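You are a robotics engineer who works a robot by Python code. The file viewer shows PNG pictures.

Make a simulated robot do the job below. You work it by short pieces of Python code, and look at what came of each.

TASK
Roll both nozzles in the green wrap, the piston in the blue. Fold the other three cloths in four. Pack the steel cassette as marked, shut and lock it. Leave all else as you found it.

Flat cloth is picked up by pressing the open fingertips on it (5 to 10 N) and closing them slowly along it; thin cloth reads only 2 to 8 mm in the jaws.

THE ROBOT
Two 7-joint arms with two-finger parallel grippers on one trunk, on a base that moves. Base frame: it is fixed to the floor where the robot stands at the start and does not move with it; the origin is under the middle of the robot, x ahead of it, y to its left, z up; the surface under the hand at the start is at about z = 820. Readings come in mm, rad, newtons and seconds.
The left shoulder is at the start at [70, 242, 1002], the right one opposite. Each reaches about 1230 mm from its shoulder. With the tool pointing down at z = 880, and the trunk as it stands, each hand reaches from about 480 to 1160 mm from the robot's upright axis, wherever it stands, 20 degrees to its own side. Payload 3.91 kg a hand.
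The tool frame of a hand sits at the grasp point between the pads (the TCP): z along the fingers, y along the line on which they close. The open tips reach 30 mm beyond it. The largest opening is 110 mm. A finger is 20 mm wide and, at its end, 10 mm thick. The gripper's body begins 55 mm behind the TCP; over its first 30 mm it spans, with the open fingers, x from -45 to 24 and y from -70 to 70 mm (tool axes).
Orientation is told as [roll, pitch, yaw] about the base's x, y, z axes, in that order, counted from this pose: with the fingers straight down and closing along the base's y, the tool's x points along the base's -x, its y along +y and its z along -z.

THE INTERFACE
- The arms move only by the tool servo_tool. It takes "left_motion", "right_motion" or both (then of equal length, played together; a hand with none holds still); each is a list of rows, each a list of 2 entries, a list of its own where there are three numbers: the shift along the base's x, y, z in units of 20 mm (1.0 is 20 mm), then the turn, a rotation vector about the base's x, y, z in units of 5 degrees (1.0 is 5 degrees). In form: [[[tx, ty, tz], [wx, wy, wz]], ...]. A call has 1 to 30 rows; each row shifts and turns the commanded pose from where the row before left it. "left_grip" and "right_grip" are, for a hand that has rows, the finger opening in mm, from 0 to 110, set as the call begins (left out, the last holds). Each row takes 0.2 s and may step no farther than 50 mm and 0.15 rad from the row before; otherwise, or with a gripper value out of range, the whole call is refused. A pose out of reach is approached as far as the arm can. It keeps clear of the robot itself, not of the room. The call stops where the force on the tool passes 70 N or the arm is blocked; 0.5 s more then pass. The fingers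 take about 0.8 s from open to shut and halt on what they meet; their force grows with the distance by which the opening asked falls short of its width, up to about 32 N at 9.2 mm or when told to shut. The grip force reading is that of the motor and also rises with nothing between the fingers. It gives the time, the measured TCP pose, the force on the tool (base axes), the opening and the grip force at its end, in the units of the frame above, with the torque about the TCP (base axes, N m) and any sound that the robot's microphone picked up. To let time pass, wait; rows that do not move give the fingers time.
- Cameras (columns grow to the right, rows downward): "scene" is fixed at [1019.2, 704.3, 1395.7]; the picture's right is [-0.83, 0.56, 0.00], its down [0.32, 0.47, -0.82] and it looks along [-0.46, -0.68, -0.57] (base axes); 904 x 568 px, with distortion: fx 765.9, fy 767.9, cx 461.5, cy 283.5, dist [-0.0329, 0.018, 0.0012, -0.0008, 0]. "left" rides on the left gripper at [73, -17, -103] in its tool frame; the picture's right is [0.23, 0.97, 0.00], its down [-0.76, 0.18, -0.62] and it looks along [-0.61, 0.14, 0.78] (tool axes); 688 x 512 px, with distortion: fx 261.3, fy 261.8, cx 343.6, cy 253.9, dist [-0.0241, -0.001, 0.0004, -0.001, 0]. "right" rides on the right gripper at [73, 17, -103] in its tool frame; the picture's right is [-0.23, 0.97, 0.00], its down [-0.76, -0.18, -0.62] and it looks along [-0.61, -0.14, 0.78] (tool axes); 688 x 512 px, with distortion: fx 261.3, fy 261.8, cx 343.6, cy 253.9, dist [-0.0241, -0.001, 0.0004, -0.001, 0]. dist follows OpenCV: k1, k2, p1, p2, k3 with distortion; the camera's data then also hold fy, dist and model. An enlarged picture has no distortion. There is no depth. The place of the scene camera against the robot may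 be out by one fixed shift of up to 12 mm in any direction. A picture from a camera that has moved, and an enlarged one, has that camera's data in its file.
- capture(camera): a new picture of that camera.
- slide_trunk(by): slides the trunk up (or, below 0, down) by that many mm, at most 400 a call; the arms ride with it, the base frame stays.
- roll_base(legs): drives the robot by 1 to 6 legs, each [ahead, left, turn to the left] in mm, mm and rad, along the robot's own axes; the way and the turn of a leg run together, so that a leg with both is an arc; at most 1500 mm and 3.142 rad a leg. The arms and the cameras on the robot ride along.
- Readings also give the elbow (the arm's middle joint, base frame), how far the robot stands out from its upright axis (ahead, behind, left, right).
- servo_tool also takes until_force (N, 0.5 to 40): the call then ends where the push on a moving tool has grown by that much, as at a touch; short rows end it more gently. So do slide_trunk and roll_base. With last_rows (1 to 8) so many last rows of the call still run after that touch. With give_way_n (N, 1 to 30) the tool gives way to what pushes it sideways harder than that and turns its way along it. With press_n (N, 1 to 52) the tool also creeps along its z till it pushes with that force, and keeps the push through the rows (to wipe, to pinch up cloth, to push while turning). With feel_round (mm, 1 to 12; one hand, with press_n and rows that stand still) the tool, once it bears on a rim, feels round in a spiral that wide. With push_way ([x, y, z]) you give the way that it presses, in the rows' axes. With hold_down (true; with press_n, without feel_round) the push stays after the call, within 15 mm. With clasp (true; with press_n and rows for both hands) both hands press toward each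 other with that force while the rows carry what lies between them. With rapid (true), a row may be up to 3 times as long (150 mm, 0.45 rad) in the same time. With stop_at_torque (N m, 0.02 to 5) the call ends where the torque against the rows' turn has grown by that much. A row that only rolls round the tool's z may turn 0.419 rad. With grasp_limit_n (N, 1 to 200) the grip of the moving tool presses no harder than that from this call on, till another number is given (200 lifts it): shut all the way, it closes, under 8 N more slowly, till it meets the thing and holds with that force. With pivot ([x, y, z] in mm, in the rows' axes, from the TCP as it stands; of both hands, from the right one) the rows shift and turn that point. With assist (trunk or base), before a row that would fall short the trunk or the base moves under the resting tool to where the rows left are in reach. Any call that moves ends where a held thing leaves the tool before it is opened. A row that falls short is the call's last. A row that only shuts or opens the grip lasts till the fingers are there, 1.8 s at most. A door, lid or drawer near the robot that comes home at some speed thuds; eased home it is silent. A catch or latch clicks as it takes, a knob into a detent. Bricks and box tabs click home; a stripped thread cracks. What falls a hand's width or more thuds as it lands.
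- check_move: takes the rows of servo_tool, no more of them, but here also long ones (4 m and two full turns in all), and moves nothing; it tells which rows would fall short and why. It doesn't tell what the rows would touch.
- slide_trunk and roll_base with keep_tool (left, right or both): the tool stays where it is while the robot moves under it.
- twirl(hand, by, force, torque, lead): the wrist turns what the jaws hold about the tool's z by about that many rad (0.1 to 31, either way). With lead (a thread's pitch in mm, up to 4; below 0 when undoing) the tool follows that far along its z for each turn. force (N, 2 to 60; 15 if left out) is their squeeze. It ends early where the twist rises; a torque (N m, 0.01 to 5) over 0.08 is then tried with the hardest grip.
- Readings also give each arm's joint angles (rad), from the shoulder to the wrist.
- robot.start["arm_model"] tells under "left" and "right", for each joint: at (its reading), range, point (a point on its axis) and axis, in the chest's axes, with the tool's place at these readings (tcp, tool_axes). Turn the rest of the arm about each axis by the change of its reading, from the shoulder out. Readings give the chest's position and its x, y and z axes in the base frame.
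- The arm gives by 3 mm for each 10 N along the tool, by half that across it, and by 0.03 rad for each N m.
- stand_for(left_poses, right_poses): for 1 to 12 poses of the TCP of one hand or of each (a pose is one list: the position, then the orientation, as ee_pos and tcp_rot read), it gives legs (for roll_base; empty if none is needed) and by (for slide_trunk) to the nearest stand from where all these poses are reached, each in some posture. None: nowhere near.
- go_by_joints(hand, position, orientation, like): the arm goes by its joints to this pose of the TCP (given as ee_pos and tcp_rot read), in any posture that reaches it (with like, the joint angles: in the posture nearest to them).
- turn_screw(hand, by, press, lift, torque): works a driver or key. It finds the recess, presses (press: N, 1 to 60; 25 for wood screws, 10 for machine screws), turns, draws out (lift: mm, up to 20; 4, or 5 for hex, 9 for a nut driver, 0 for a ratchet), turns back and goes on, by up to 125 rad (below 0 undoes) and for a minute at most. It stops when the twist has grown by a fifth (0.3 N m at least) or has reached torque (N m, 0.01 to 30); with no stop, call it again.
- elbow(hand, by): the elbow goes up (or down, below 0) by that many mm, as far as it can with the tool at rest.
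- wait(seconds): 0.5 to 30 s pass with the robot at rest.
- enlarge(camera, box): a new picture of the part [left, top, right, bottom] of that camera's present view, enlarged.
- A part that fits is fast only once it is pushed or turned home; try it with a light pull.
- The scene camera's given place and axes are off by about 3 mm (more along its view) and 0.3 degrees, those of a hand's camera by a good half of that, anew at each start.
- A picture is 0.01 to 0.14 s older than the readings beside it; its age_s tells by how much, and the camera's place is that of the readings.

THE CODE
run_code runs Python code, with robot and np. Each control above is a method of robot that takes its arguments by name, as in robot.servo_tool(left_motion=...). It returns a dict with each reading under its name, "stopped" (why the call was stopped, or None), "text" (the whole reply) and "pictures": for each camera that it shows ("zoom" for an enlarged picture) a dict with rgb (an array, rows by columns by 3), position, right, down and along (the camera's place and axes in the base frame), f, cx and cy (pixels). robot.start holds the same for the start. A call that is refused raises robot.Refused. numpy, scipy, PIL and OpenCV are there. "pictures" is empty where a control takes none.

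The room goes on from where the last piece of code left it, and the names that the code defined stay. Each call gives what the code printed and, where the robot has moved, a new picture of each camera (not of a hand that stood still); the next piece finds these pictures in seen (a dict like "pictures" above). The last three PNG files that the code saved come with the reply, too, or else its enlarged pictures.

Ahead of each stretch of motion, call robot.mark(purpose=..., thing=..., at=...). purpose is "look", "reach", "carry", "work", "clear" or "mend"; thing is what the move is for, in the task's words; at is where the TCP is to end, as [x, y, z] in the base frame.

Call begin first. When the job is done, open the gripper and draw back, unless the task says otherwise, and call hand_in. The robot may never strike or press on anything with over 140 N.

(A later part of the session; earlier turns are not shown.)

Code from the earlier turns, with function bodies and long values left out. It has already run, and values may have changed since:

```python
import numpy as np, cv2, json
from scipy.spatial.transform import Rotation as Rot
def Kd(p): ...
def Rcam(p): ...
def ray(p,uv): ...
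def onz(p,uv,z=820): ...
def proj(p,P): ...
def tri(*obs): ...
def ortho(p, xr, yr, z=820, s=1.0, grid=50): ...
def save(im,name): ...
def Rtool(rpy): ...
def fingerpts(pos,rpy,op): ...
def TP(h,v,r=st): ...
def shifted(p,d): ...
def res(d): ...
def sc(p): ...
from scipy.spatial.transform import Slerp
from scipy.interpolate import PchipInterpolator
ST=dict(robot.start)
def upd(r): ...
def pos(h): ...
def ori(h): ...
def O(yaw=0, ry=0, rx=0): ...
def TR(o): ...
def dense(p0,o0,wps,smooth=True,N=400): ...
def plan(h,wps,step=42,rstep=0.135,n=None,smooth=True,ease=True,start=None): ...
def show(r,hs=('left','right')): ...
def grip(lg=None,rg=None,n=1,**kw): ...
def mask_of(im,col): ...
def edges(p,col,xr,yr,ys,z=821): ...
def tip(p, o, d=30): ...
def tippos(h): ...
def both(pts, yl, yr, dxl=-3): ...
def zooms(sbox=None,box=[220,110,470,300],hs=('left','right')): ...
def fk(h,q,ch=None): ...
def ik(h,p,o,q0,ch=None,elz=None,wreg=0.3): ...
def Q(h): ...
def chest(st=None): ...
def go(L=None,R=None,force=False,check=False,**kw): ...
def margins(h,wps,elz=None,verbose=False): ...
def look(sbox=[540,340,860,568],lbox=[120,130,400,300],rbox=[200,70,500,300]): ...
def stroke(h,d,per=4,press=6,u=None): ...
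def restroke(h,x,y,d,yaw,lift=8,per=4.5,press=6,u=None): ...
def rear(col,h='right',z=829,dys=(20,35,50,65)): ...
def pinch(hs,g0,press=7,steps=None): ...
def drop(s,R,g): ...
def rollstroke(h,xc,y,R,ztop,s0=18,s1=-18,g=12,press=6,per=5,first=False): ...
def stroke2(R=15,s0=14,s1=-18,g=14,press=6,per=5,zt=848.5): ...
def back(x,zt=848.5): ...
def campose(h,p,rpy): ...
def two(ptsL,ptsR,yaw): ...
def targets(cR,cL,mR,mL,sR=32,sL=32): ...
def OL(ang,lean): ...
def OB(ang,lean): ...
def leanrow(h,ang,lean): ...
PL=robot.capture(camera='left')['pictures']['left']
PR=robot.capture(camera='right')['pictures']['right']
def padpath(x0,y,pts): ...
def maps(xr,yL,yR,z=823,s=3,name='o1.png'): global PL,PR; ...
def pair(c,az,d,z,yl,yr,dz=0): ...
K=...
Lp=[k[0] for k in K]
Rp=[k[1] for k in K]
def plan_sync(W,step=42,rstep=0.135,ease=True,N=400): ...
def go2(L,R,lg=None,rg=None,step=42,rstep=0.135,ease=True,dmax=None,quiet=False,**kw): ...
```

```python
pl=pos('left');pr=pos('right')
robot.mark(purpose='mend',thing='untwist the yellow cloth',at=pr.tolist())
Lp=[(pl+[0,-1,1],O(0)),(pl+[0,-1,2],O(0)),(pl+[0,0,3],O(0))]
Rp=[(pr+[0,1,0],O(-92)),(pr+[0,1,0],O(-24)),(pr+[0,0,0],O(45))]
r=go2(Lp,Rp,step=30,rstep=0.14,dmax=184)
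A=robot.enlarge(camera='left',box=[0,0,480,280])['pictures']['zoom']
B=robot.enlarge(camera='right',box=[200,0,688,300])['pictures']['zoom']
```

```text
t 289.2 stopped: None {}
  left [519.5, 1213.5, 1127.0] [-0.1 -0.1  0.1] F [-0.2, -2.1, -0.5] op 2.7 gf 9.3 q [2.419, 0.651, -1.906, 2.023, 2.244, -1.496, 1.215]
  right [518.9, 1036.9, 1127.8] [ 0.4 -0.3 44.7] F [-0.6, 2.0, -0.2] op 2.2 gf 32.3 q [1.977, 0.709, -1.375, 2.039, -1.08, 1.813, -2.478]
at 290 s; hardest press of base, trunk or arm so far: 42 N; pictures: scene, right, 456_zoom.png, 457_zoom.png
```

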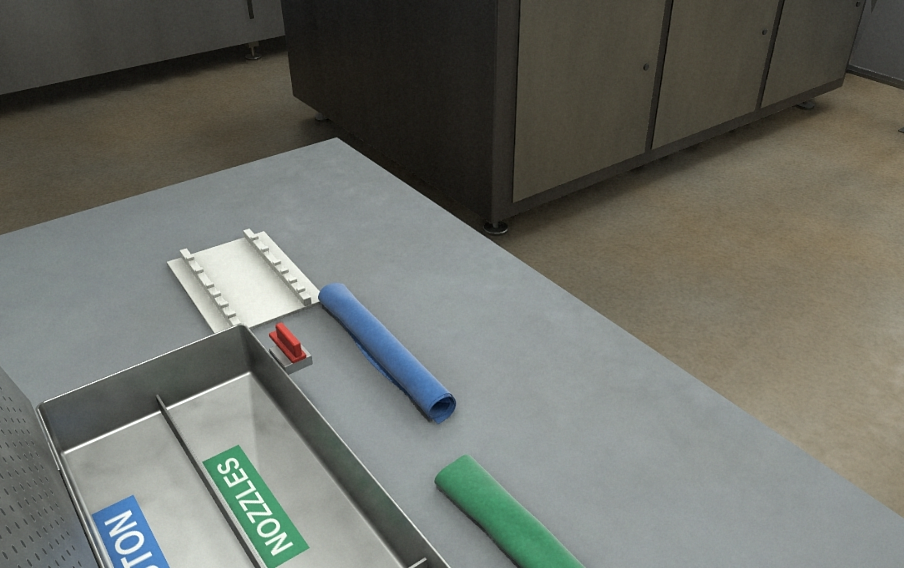

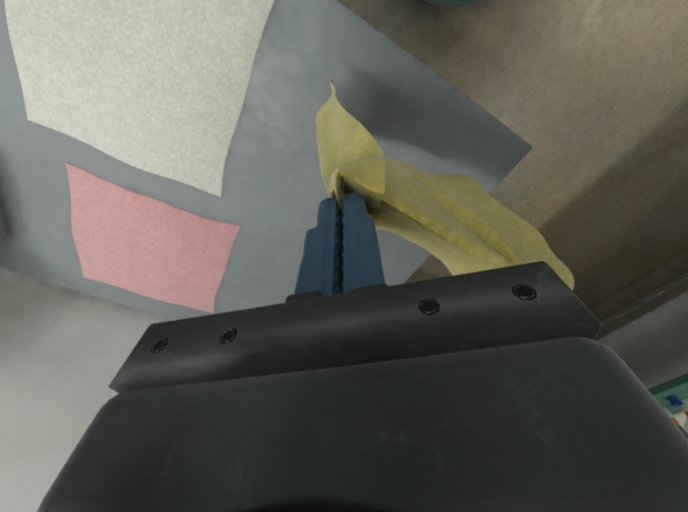

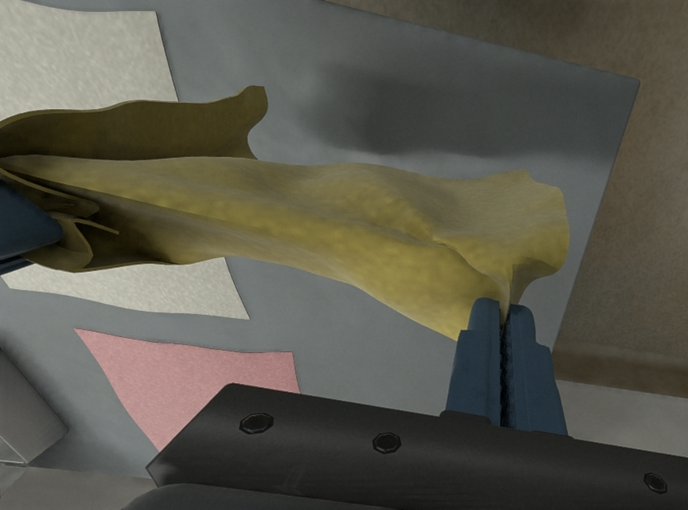

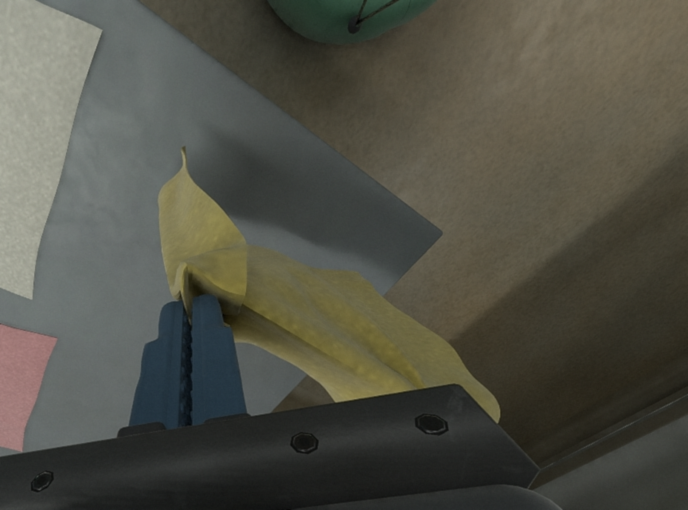

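```python
print(tri((A,(250,86)),(B,(184,148))),tri((A,(265,88)),(B,(184,148))))
print(tri((A,(527,172)),(B,(345,272))))
print(tri((A,(250,152)),(B,(240,250))))
print(ST['right_elbow'],ST['left_elbow'])
```

```text
(array([ 483.09126344, 1009.37619359,  883.24242213]), [2.688927642837769, 2.6889276428378097]) (array([ 484.16755807, 1010.1026996 ,  863.29598198]), [3.322531496448858, 3.3225314964488724])
(array([ 492.43865055, 1233.2463178 ,  847.67457554]), [2.3263754574076914, 2.3263754574077162])
(array([ 502.32016954, 1066.5888243 , 1000.40680058]), [3.1420813219696764, 3.1420813219698474])
[415.0, 564.0, 1181.0] [306.0, 1672.0, 1334.0]
at 290 s; hardest press of base, trunk or arm so far: 42 N; pictures: none, as the robot has not moved
```

```python
robot.mark(purpose='mend',thing='lay the yellow cloth flat',at=[738,1222,858])
pts=[(482,1085),(488,1062),(530,1012),(610,925),(695,853),(738,830)]
Lp=[tip([x,1219,z],O(0)) for x,z in pts];Rp=[tip([x,1043,z],O(y)) for (x,z),y in zip(pts,(45,48,50,48,44,42))]
r=go2(Lp,Rp,step=20,dmax=180)
maps((420,800),(1080,1320),(920,1160),s=2.2)
```

```text
t 295.3 stopped: None {}
  left [738.3, 1218.6, 859.5] [-0.1  0.   0.2] F [-0.6, -0.9, -0.1] op 2.7 gf 8.9 q [2.033, 0.503, -2.1, 1.707, 1.941, -1.241, 1.021]
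  right [738.3, 1042.6, 860.5] [-0.2  0.2 42.1] F [-0.4, 1.5, 1.2] op 2.2 gf 32.2 q [1.667, 0.614, -1.592, 1.723, -1.499, 1.592, -2.749]
at 295 s; hardest press of base, trunk or arm so far: 42 N; pictures: scene, right, left, o1.png
```

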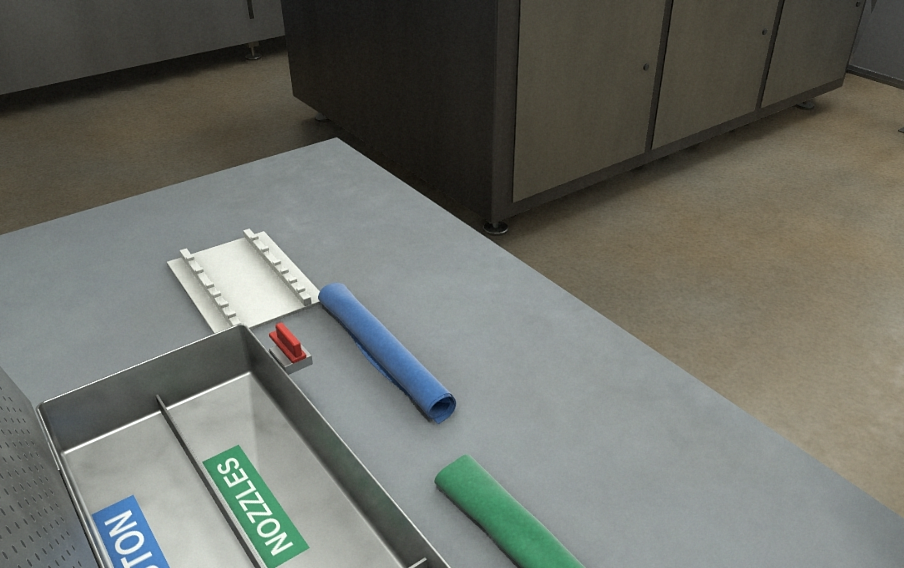

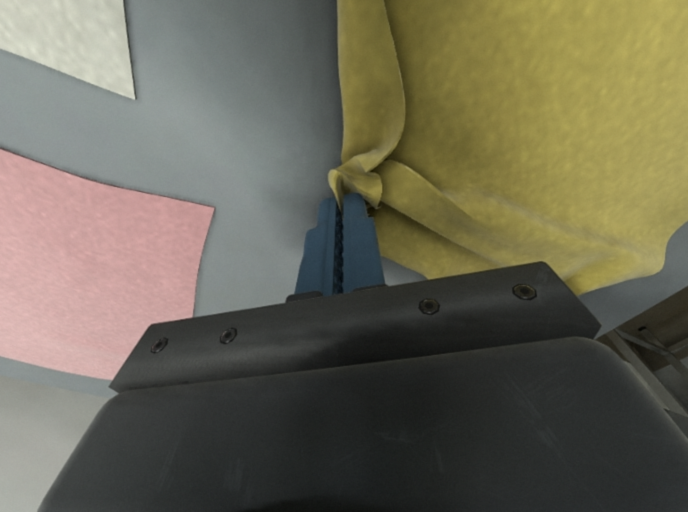

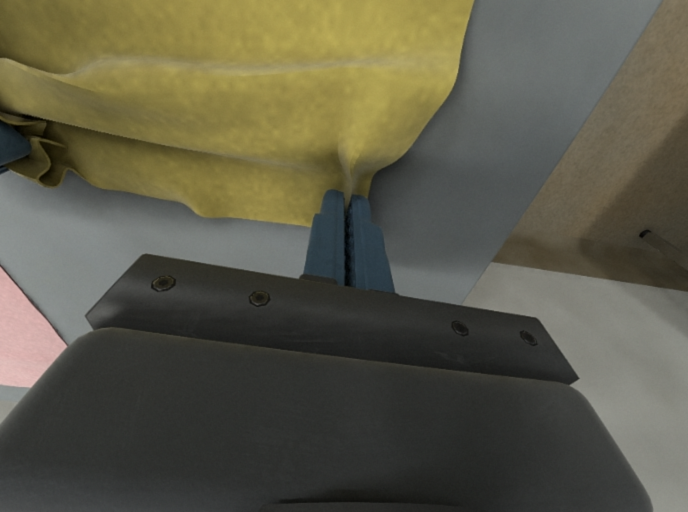

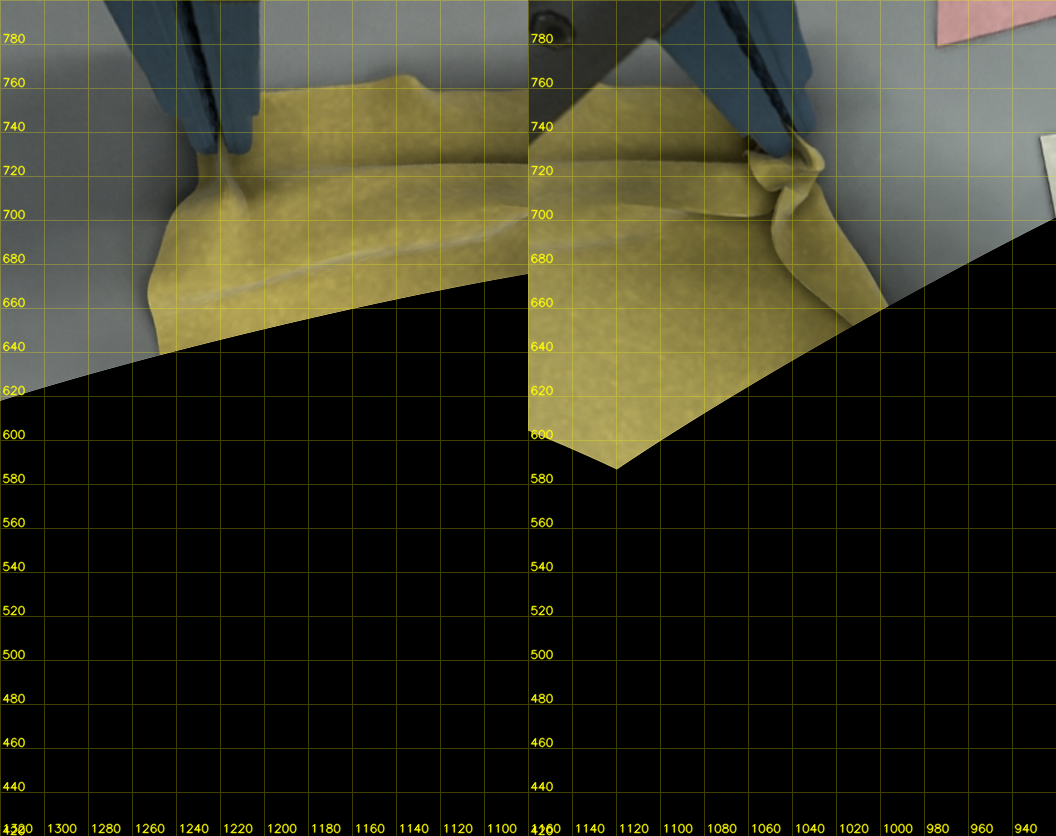

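```python
r=go(L=[([738,1218.6,854],O(0))],step=6,quiet=True)
r=grip(lg=0,n=2,press_n=4)
for g in (18,34,52):
    r=upd(robot.servo_tool(left_motion=[[[0,8.5/20,0],[0,0,0]]],left_grip=g,press_n=4))
robot.mark(purpose='clear',thing='yellow cloth',at=[620,1010,1010])
r=grip(rg=50,n=2)
pl=pos('left');pr=pos('right')
r=go2([(pl+[0,0,45],O(0)),([665,1245,975],O(-45)),([620,1235,1010],O(-90))],[(pr+[0,0,50],O(40)),([665,1020,975],O(-25)),([620,1020,1010],O(-90))],lg=52,rg=52)
maps((420,800),(1080,1320),(920,1160),s=2.2)
```

```text
t 296.5 stopped: None {}
  left [738.2, 1219.1, 852.6] [-0.1 -0.1  0.2] F [-0.3, -1.3, 1.2] op 2.7 gf 8.6 q [2.025, 0.503, -2.101, 1.709, 1.932, -1.234, 1.025]
t 300.2 stopped: None {}
  right [738.2, 1042.4, 860.4] [-0.1  0.3 42.1] F [-0.2, -0.4, 0.1] op 50.0 gf 0.1 q [1.665, 0.614, -1.592, 1.721, -1.497, 1.593, -2.751]
t 304.5 stopped: None {}
  left [620.2, 1234.8, 1008.4] [  0.2   0.1 -89.8] F [-0.1, 0.4, -0.2] op 51.7 gf 0.0 q [2.108, 0.672, -1.834, 1.937, 1.974, -1.503, -0.389]
  right [620.3, 1020.4, 1009.6] [ -0.2  -0.1 -89.8] F [-0.4, -0.1, 0.0] op 53.1 gf 0.0 q [1.951, 0.721, -1.637, 1.951, -1.243, 1.637, -0.323]
at 304 s; hardest press of base, trunk or arm so far: 42 N; pictures: scene, right, left, o1.png
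```

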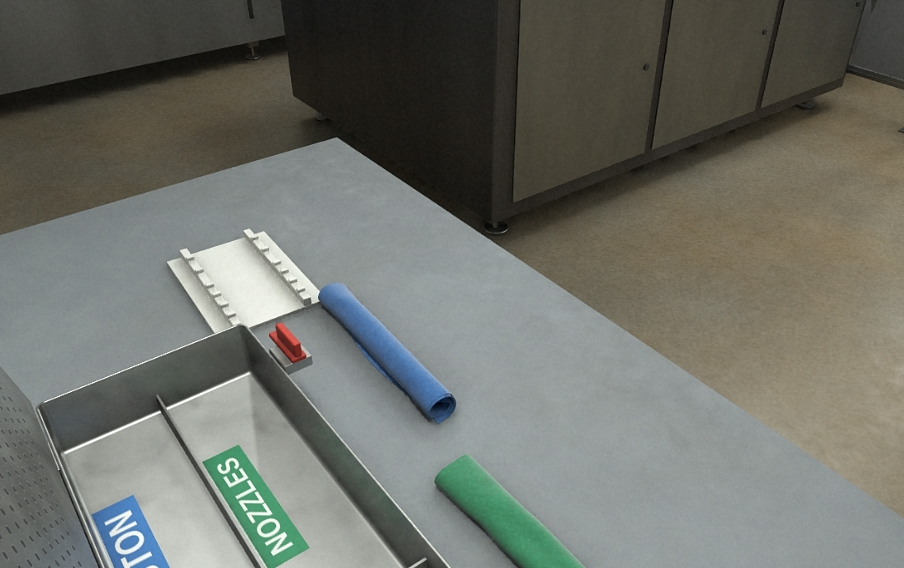

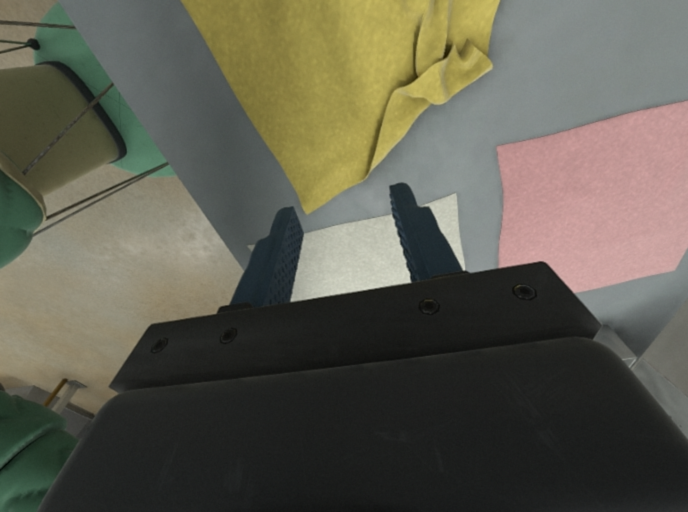

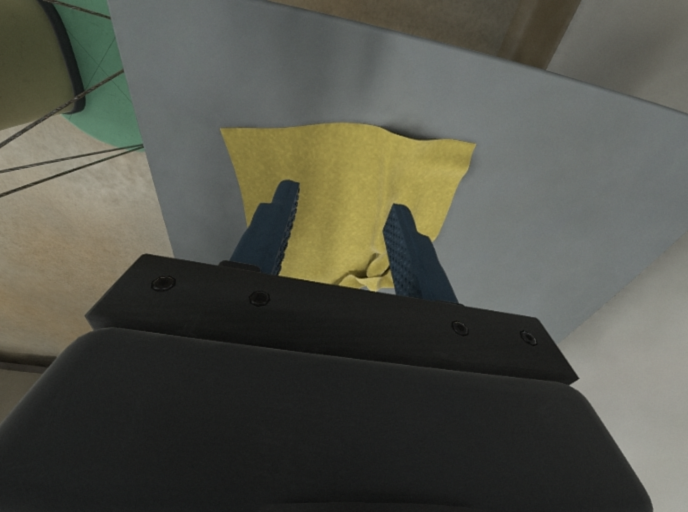

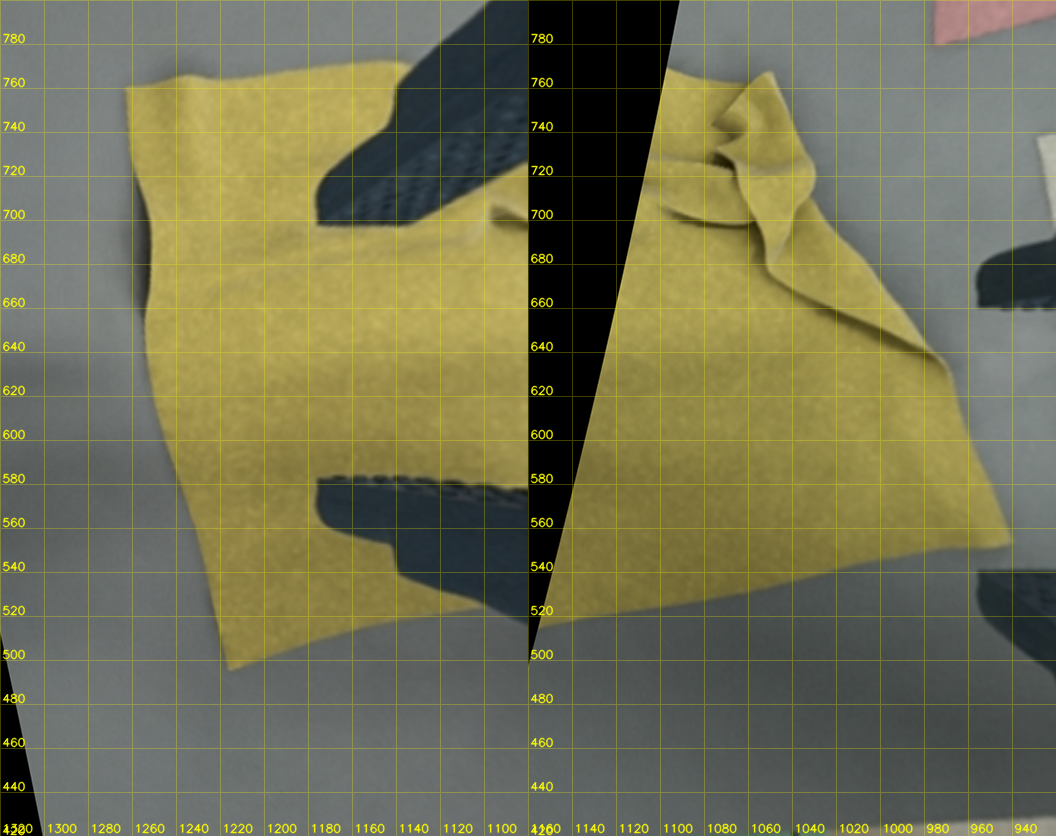

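```python
B=robot.enlarge(camera='right',box=[350,0,520,190])['pictures']['zoom']
A=robot.enlarge(camera='left',box=[300,220,430,310])['pictures']['zoom']
save(ortho(PR,(620,800),(960,1120),z=828,s=5,grid=20),'o1.png');save(B['rgb'],'b.png');save(A['rgb'],'a.png')
```

```text
at 304 s; hardest press of base, trunk or arm so far: 42 N; pictures: o1.png, b.png, a.png
```

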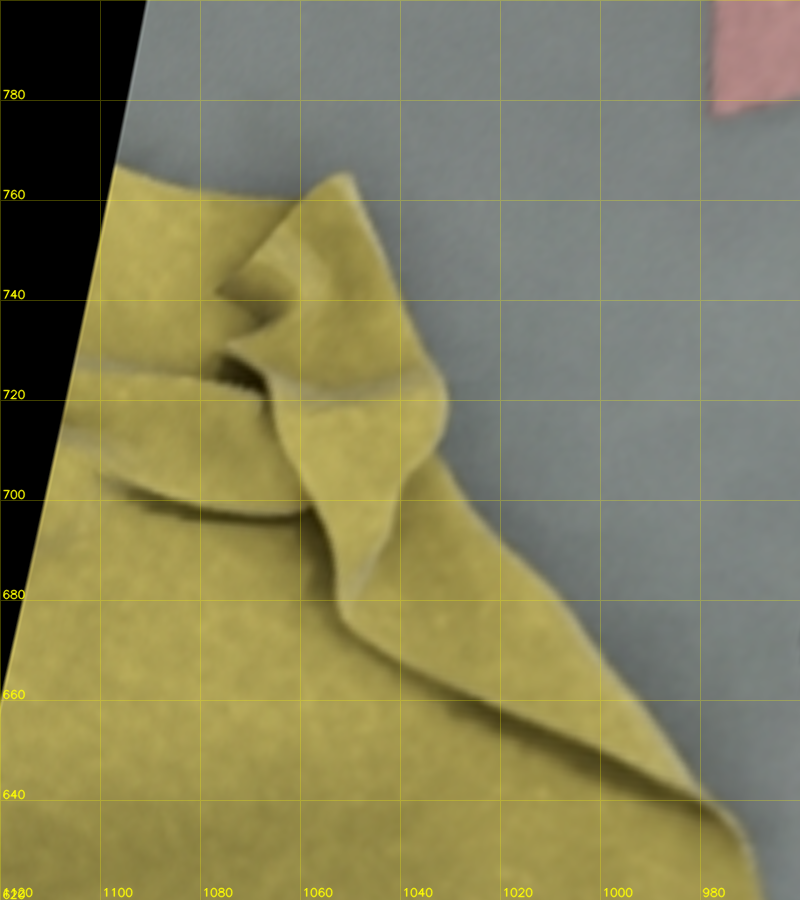

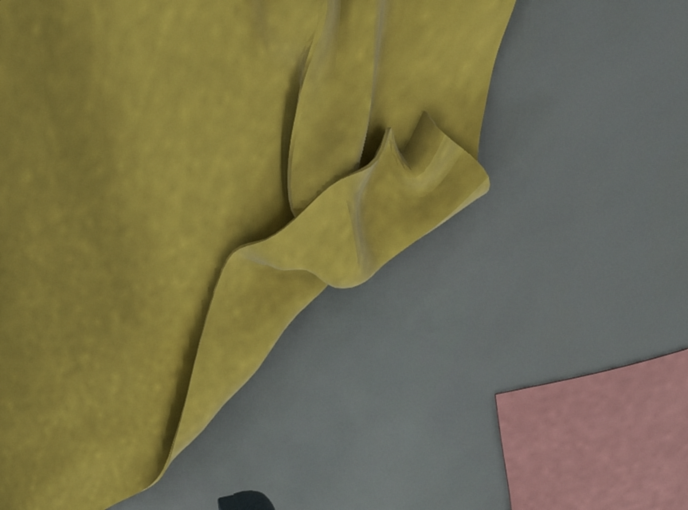

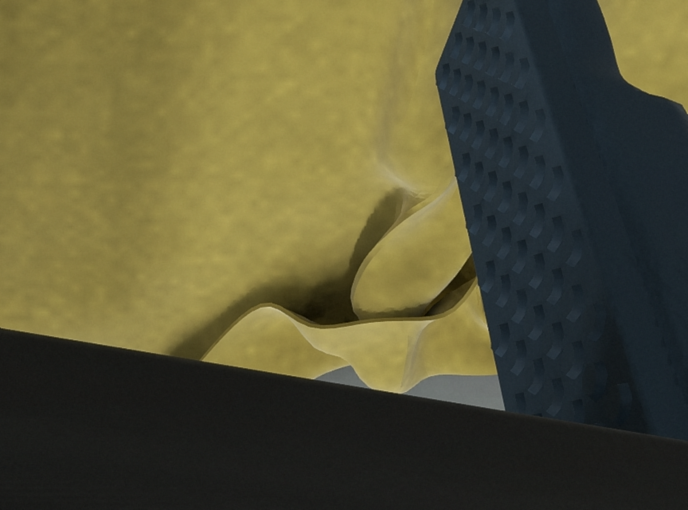

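```python
robot.mark(purpose='reach',thing='middle line of the yellow cloth',at=[557,1085,854])
oL,oR=O(-178),O(-168.3)
Lp=[([720,1185,985],O(-125)),([750,1128,915],oL),([750,1123,868],oL)]
Rp=[([560,1015,985],O(-125)),([556,1075,915],oR),([557,1084.6,868],oR)]
r=go2(Lp,Rp,lg=50,rg=50,step=30)
maps((480,820),(1020,1280),(940,1200),s=2.2)
```

```text
t 308.6 stopped: None {}
  left [750.3, 1122.6, 868.1] [  -0.2    0.  -177.7] F [0.0, 0.3, 0.0] op 51.7 gf 0.1 q [1.798, 0.414, -1.761, 1.602, 1.766, -1.466, -1.96]
  right [556.9, 1084.2, 867.9] [ 1.000e-01 -1.000e-01 -1.685e+02] F [-0.2, 0.1, 0.3] op 50.0 gf 0.1 q [1.929, 0.627, -1.843, 2.121, -1.361, 1.377, 1.253]
at 309 s; hardest press of base, trunk or arm so far: 42 N; pictures: scene, right, left, o1.png
```

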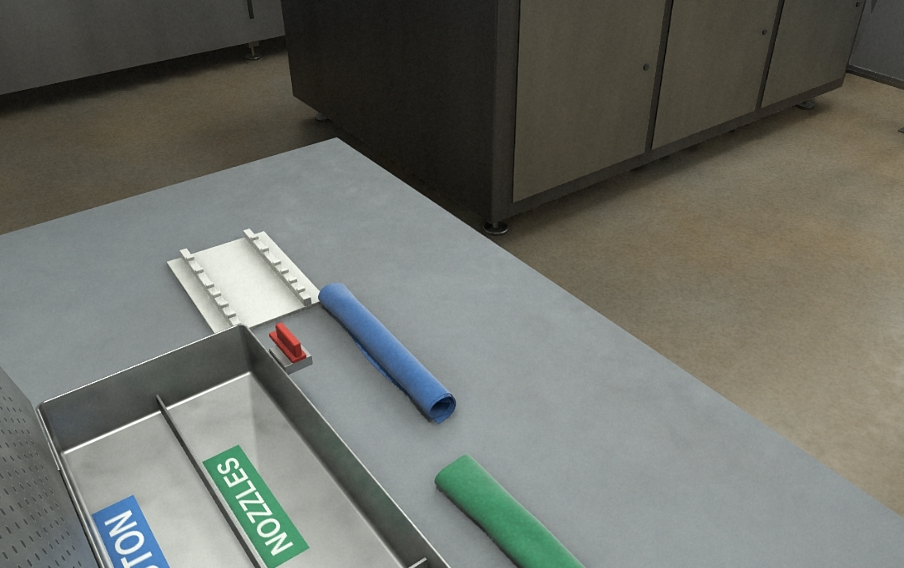

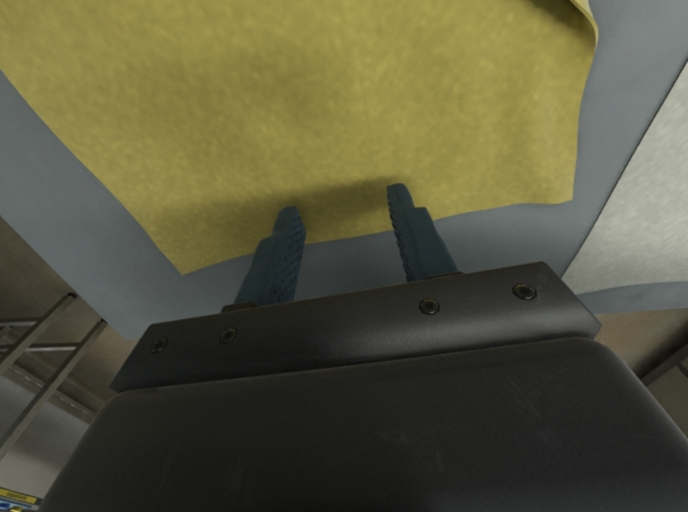

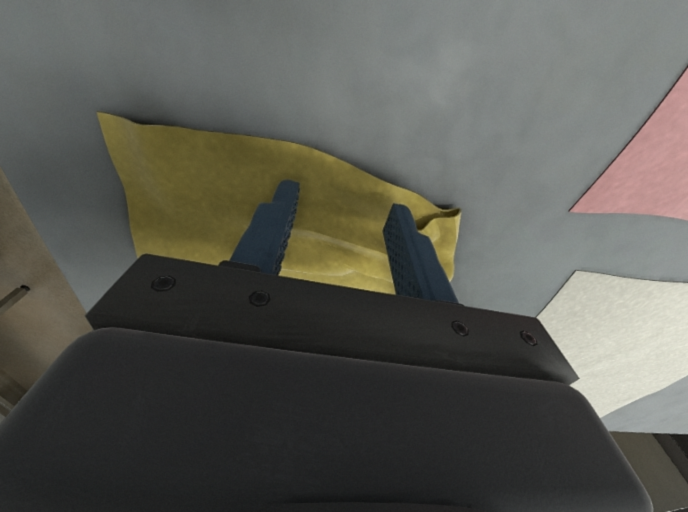

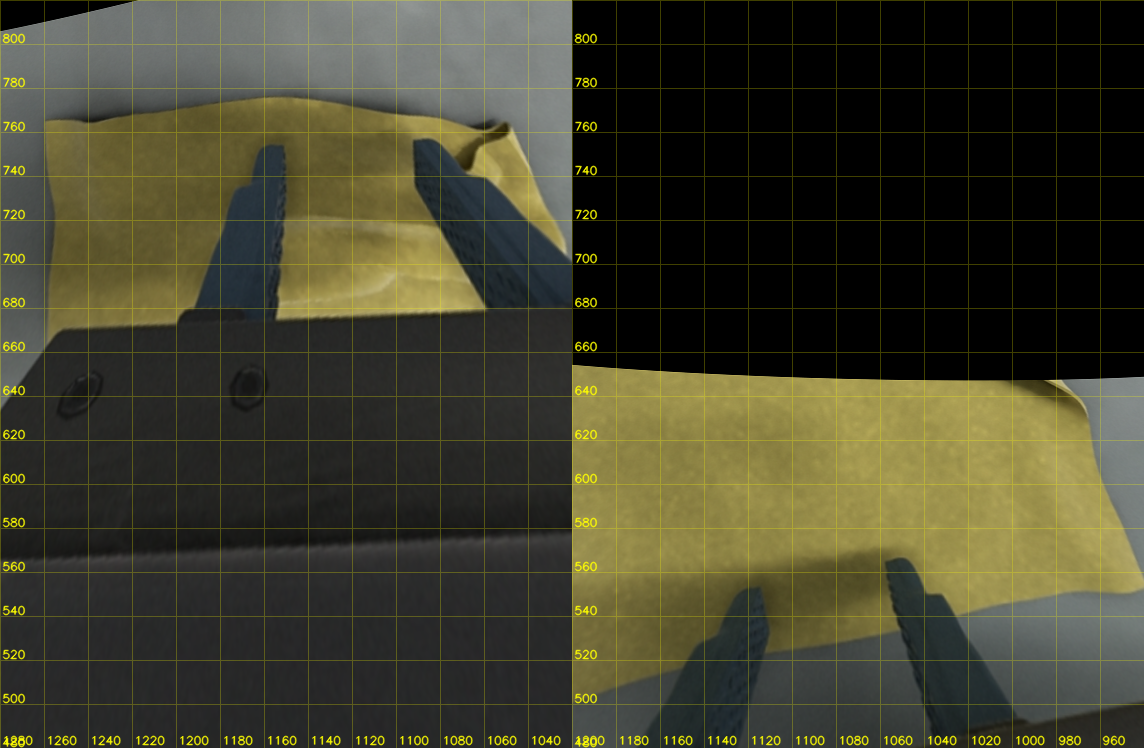

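```python
maps((440,860),(900,1330),(900,1330),z=822,s=1.6)
save(np.hstack([PL['rgb'],PR['rgb']]),'o2.png')
show(ST)
```

```text
t 308.6 stopped: None {}
  left [750.3, 1122.6, 868.1] [  -0.2    0.  -177.7] F [0.0, 0.3, 0.0] op 51.7 gf 0.1 q [1.798, 0.414, -1.761, 1.602, 1.766, -1.466, -1.96]
  right [556.9, 1084.2, 867.9] [ 1.000e-01 -1.000e-01 -1.685e+02] F [-0.2, 0.1, 0.3] op 50.0 gf 0.1 q [1.929, 0.627, -1.843, 2.121, -1.361, 1.377, 1.253]
at 309 s; hardest press of base, trunk or arm so far: 42 N; pictures: o1.png, o2.png
```

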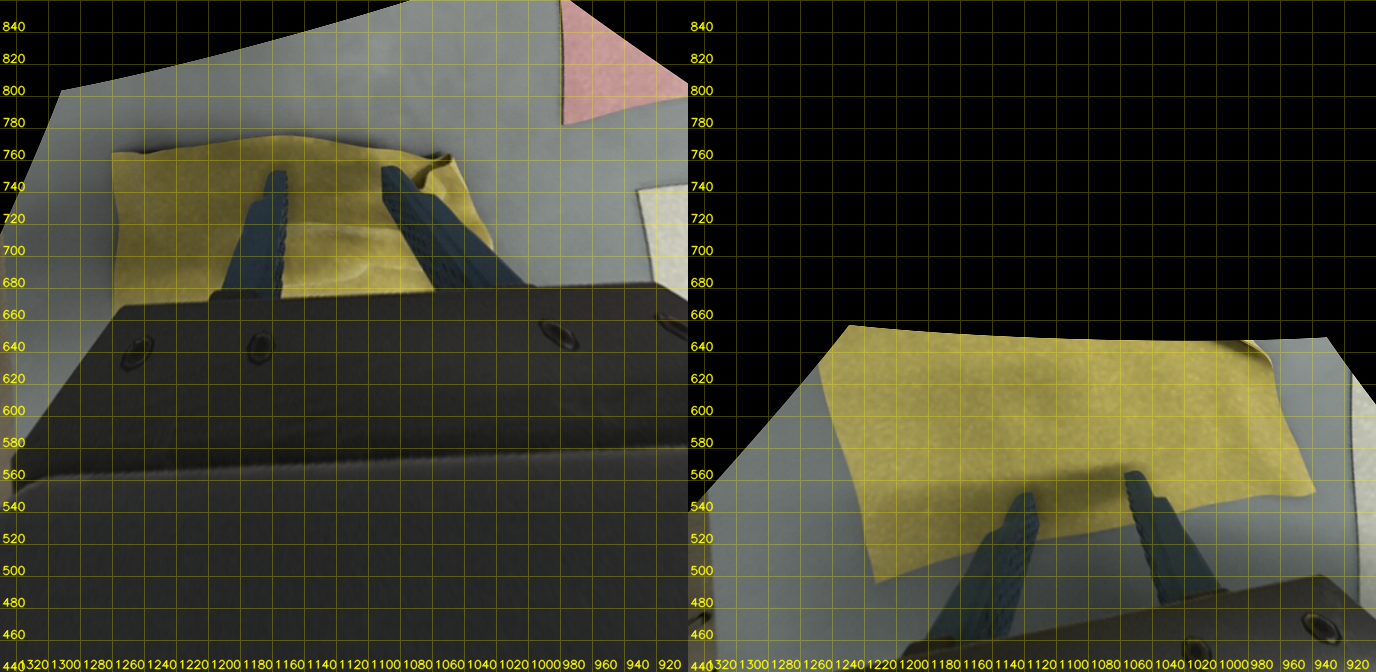

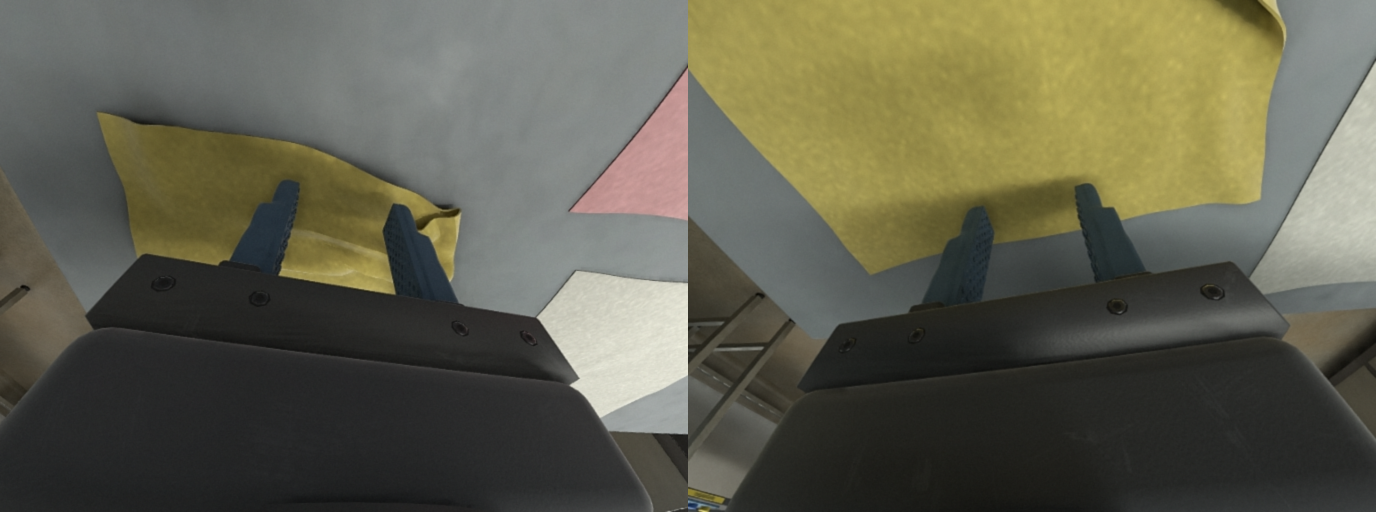

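```python
robot.mark(purpose='mend',thing='yellow cloth',at=[750,1122,852])
go2([([750.3,1122.6,854.5],oL)],[([556.9,1084.2,854.5],oR)],quiet=True)
r=pinch(('left','right'),50,press=9,steps=[42,34,26,18,10])
```

```text
t 310.3 stopped: None {}
  left [750.3, 1123.2, 852.2] [   0.2    0.2 -178.2] F [-0.6, 0.9, 9.5] op 48.9 gf 0.2 q [1.775, 0.415, -1.763, 1.604, 1.745, -1.45, -1.967]
  right [556.7, 1084.8, 851.3] [   0.     0.  -168.5] F [-0.3, -1.3, 11.2] op 50.0 gf 0.1 q [1.906, 0.623, -1.855, 2.121, -1.389, 1.361, 1.258]
t 318.9 stopped: None {}
  left [750.9, 1123.0, 852.2] [ 1.000e-01  0.000e+00 -1.782e+02] F [-1.4, 1.3, 9.8] op 2.9 gf 4.7 q [1.77, 0.414, -1.758, 1.6, 1.744, -1.457, -1.969]
  right [557.3, 1085.2, 851.3] [   0.    -0.2 -168.5] F [-1.0, -1.0, 8.7] op 2.9 gf 4.3 q [1.904, 0.623, -1.854, 2.119, -1.386, 1.363, 1.257]
at 319 s; hardest press of base, trunk or arm so far: 42 N; pictures: scene, right, left
```

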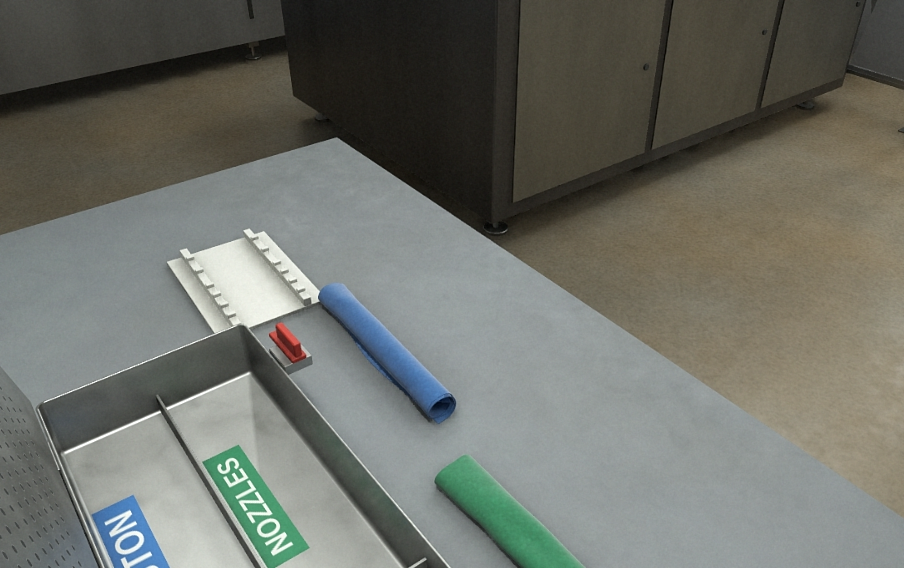

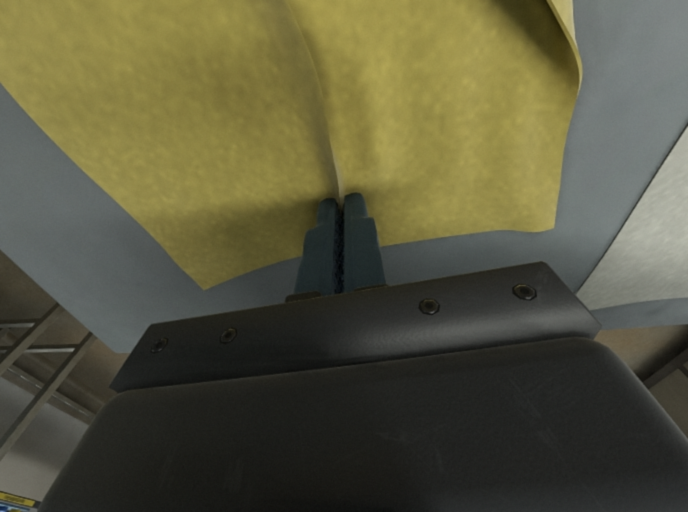

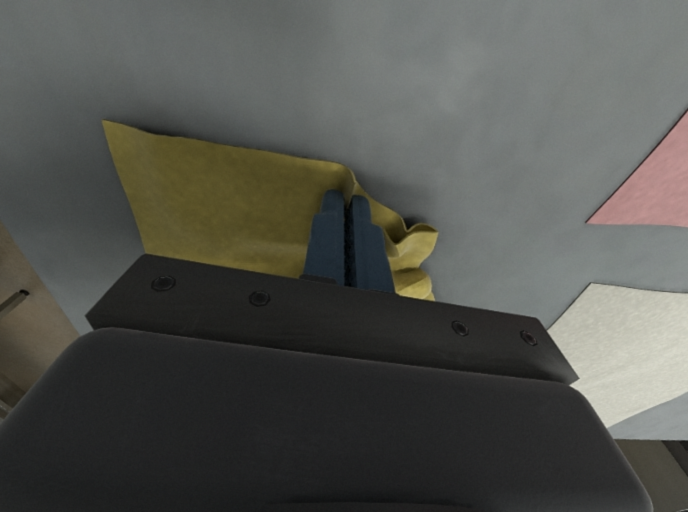

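```python
robot.mark(purpose='work',thing='yellow cloth',at=[545,1220,1020])
W=[pair((654,1104),11,199,885,-176,-168.5),
   pair((648,1104),14,212,960,-168,-166),
   pair((615,1106),35,222,1010,-145,-145),
   pair((575,1108),65,224,1020,-115,-115),
   pair((545,1110),90,225,1020,-90,-90)]
r=go2([w[0] for w in W],[w[1] for w in W],dmax=228)
```

```text
t 322.2 stopped: None {}
  left [544.4, 1222.9, 1015.9] [  0.2   0.1 -89.8] F [-0.3, -0.1, -0.4] op 2.9 gf 4.0 q [2.142, 0.703, -1.792, 2.091, 2.009, -1.499, -0.264]
  right [545.3, 997.5, 1015.7] [  0.1   0.3 -89.7] F [0.0, 0.1, -0.1] op 2.1 gf 32.1 q [1.948, 0.812, -1.567, 2.121, -1.211, 1.663, -0.23]
at 322 s; hardest press of base, trunk or arm so far: 42 N; pictures: scene, right, left
```

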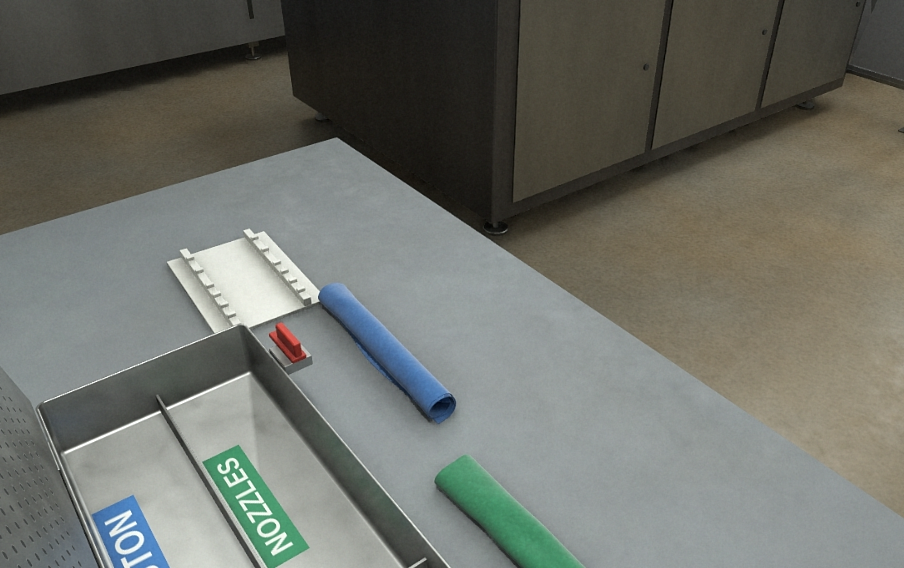

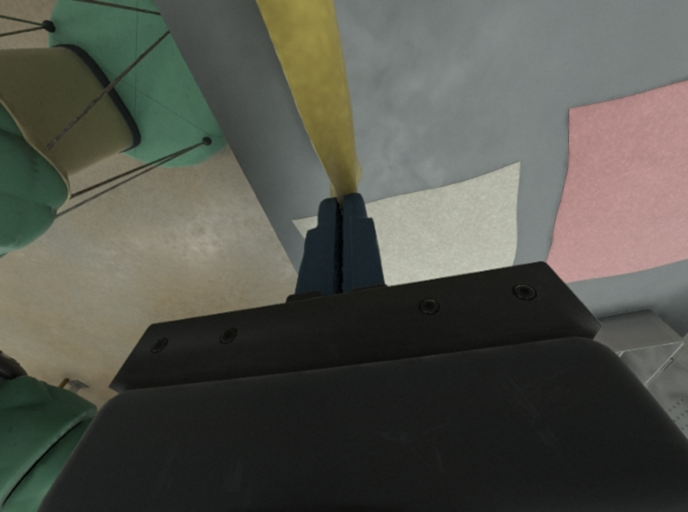

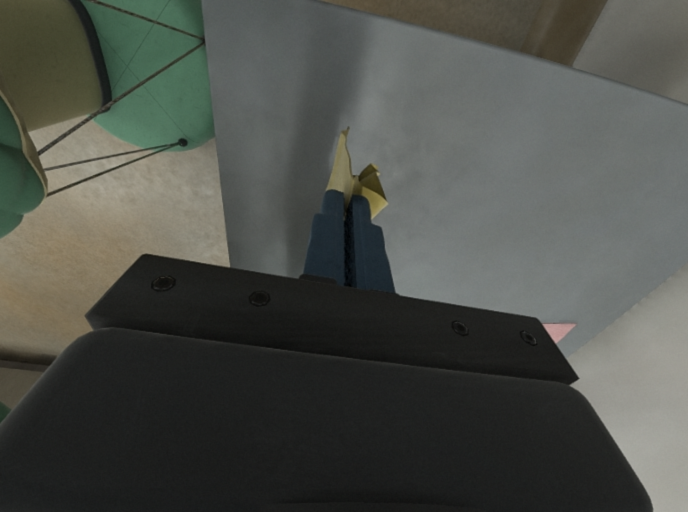

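```python
a=robot.enlarge(camera='left',box=[290,110,420,230])['pictures']['zoom']
b=robot.enlarge(camera='right',box=[220,0,440,220])['pictures']['zoom']
```

```text
at 323 s; hardest press of base, trunk or arm so far: 42 N; pictures: 498_zoom.png, 499_zoom.png
```

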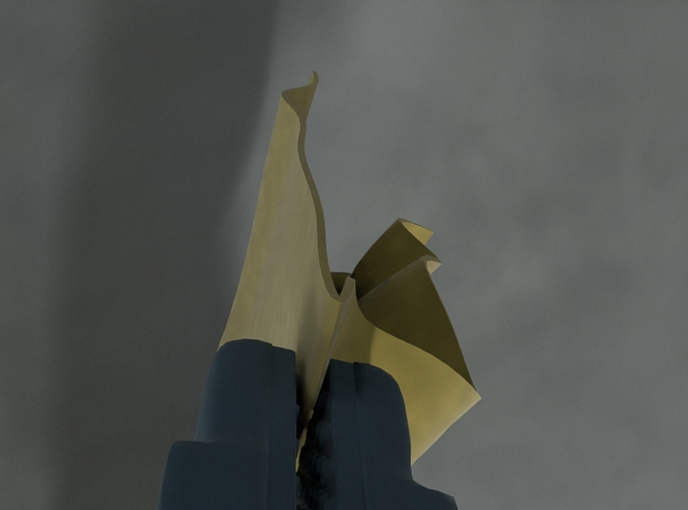

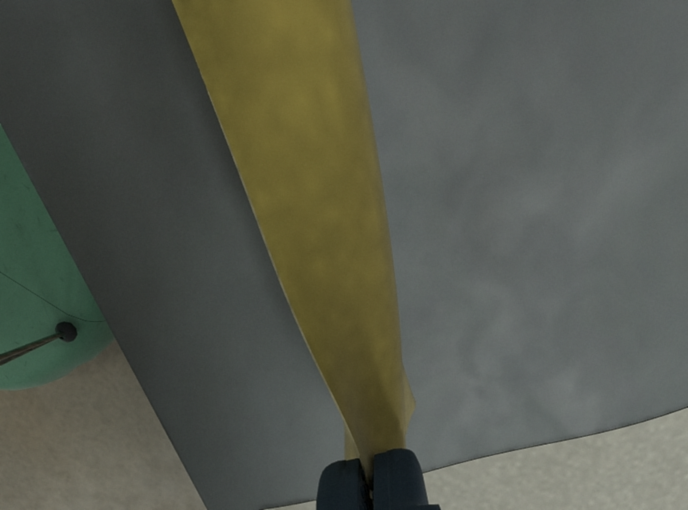

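```python
o=O(-90,-40)
L=[tip([700,1224,985],o)];R=[tip([700,996,985],o)]
go(L=L,R=R,check=True)
robot.mark(purpose='mend',thing='yellow cloth',at=L[0][0].round().tolist())
r=go2(L,R,lg=0,rg=0,dmax=230,grasp_limit_n=200)
a=robot.enlarge(camera='left',box=[250,60,560,300])['pictures']['zoom']
```

```text
CHECK every row is in reach {'left': ((0.31, 6), 0.0, 1121), 'right': ((0.32, 6), 0.0, 1121)}
t 324.9 stopped: None {}
  left [680.1, 1223.6, 1008.0] [ 40.1   0.2 -90.3] F [-0.6, -0.3, -0.2] op 2.9 gf 4.2 q [2.133, 0.689, -1.894, 2.1, 1.251, -1.262, -0.115]
  right [680.5, 996.6, 1008.8] [ 39.8  -0.2 -89.8] F [-0.7, 1.0, 0.3] op 2.1 gf 32.0 q [1.939, 0.812, -1.667, 2.129, -1.953, 1.424, -0.201]
at 325 s; hardest press of base, trunk or arm so far: 42 N; pictures: scene, right, left, 503_zoom.png
```

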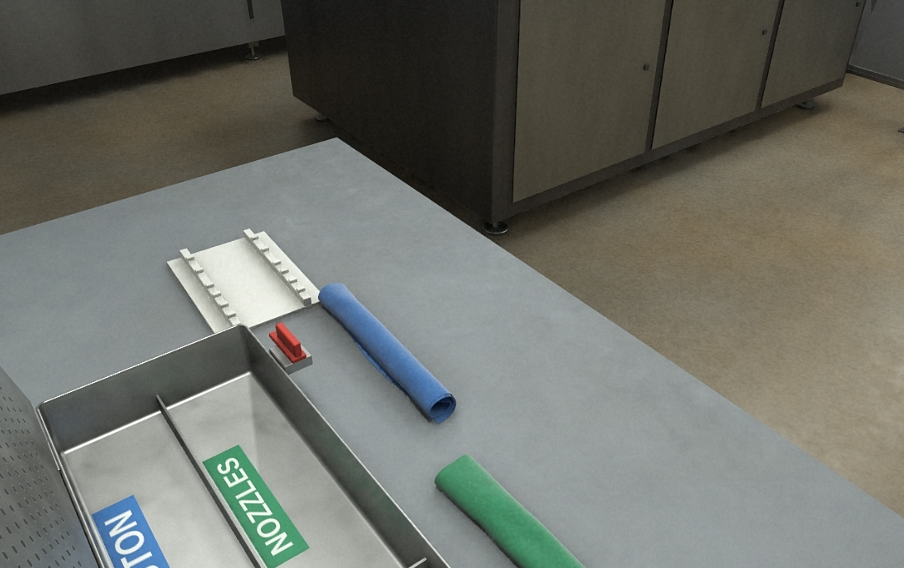

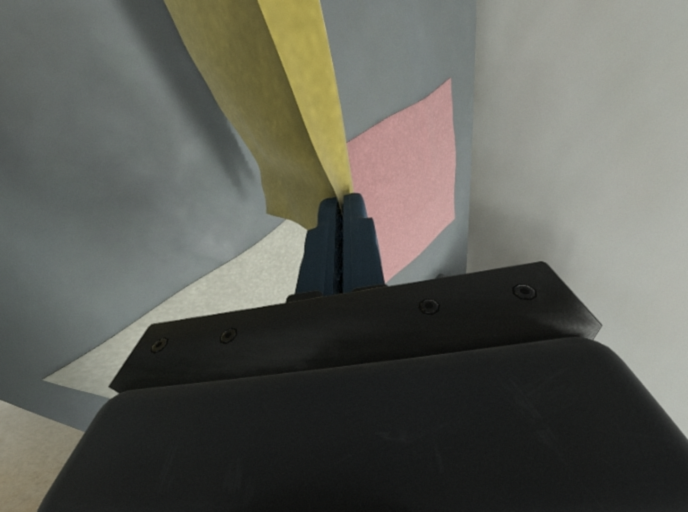

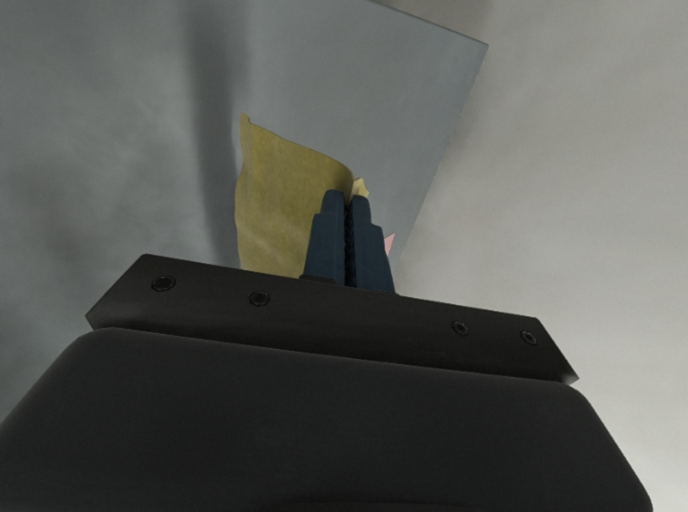

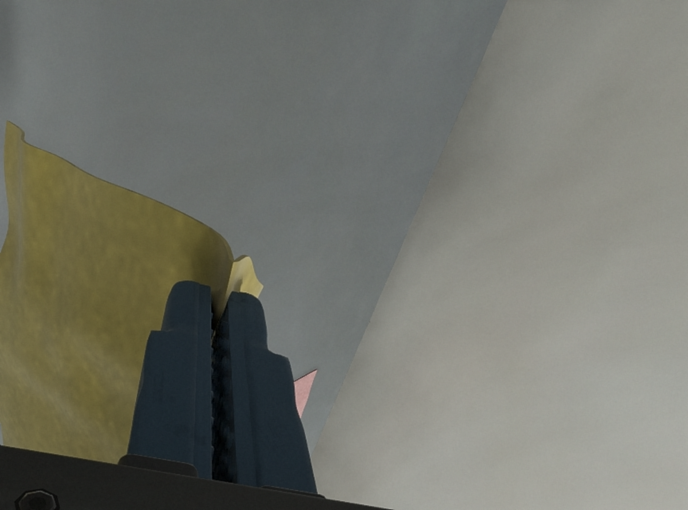

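```python
o=O(-90,38)
L=[tip([560,1224,985],o)];R=[tip([560,996,985],o)]
robot.mark(purpose='mend',thing='yellow cloth',at=L[0][0].round().tolist())
r=go2(L,R,dmax=230,rstep=0.148)
a=robot.enlarge(camera='left',box=[290,80,560,300])['pictures']['zoom']
```

```text
t 328.3 stopped: None {}
  left [579.1, 1224.3, 1009.9] [-38.    0.1 -89.6] F [0.1, -0.3, -0.7] op 2.8 gf 4.0 q [1.997, 0.607, -1.819, 1.777, 2.503, -1.796, -0.419]
  right [578.4, 995.7, 1008.1] [-38.   -0.3 -90.2] F [-0.6, 0.5, 0.0] op 2.1 gf 31.8 q [1.841, 0.712, -1.614, 1.815, -0.723, 1.904, -0.309]
at 328 s; hardest press of base, trunk or arm so far: 42 N; pictures: scene, right, left, 507_zoom.png
```

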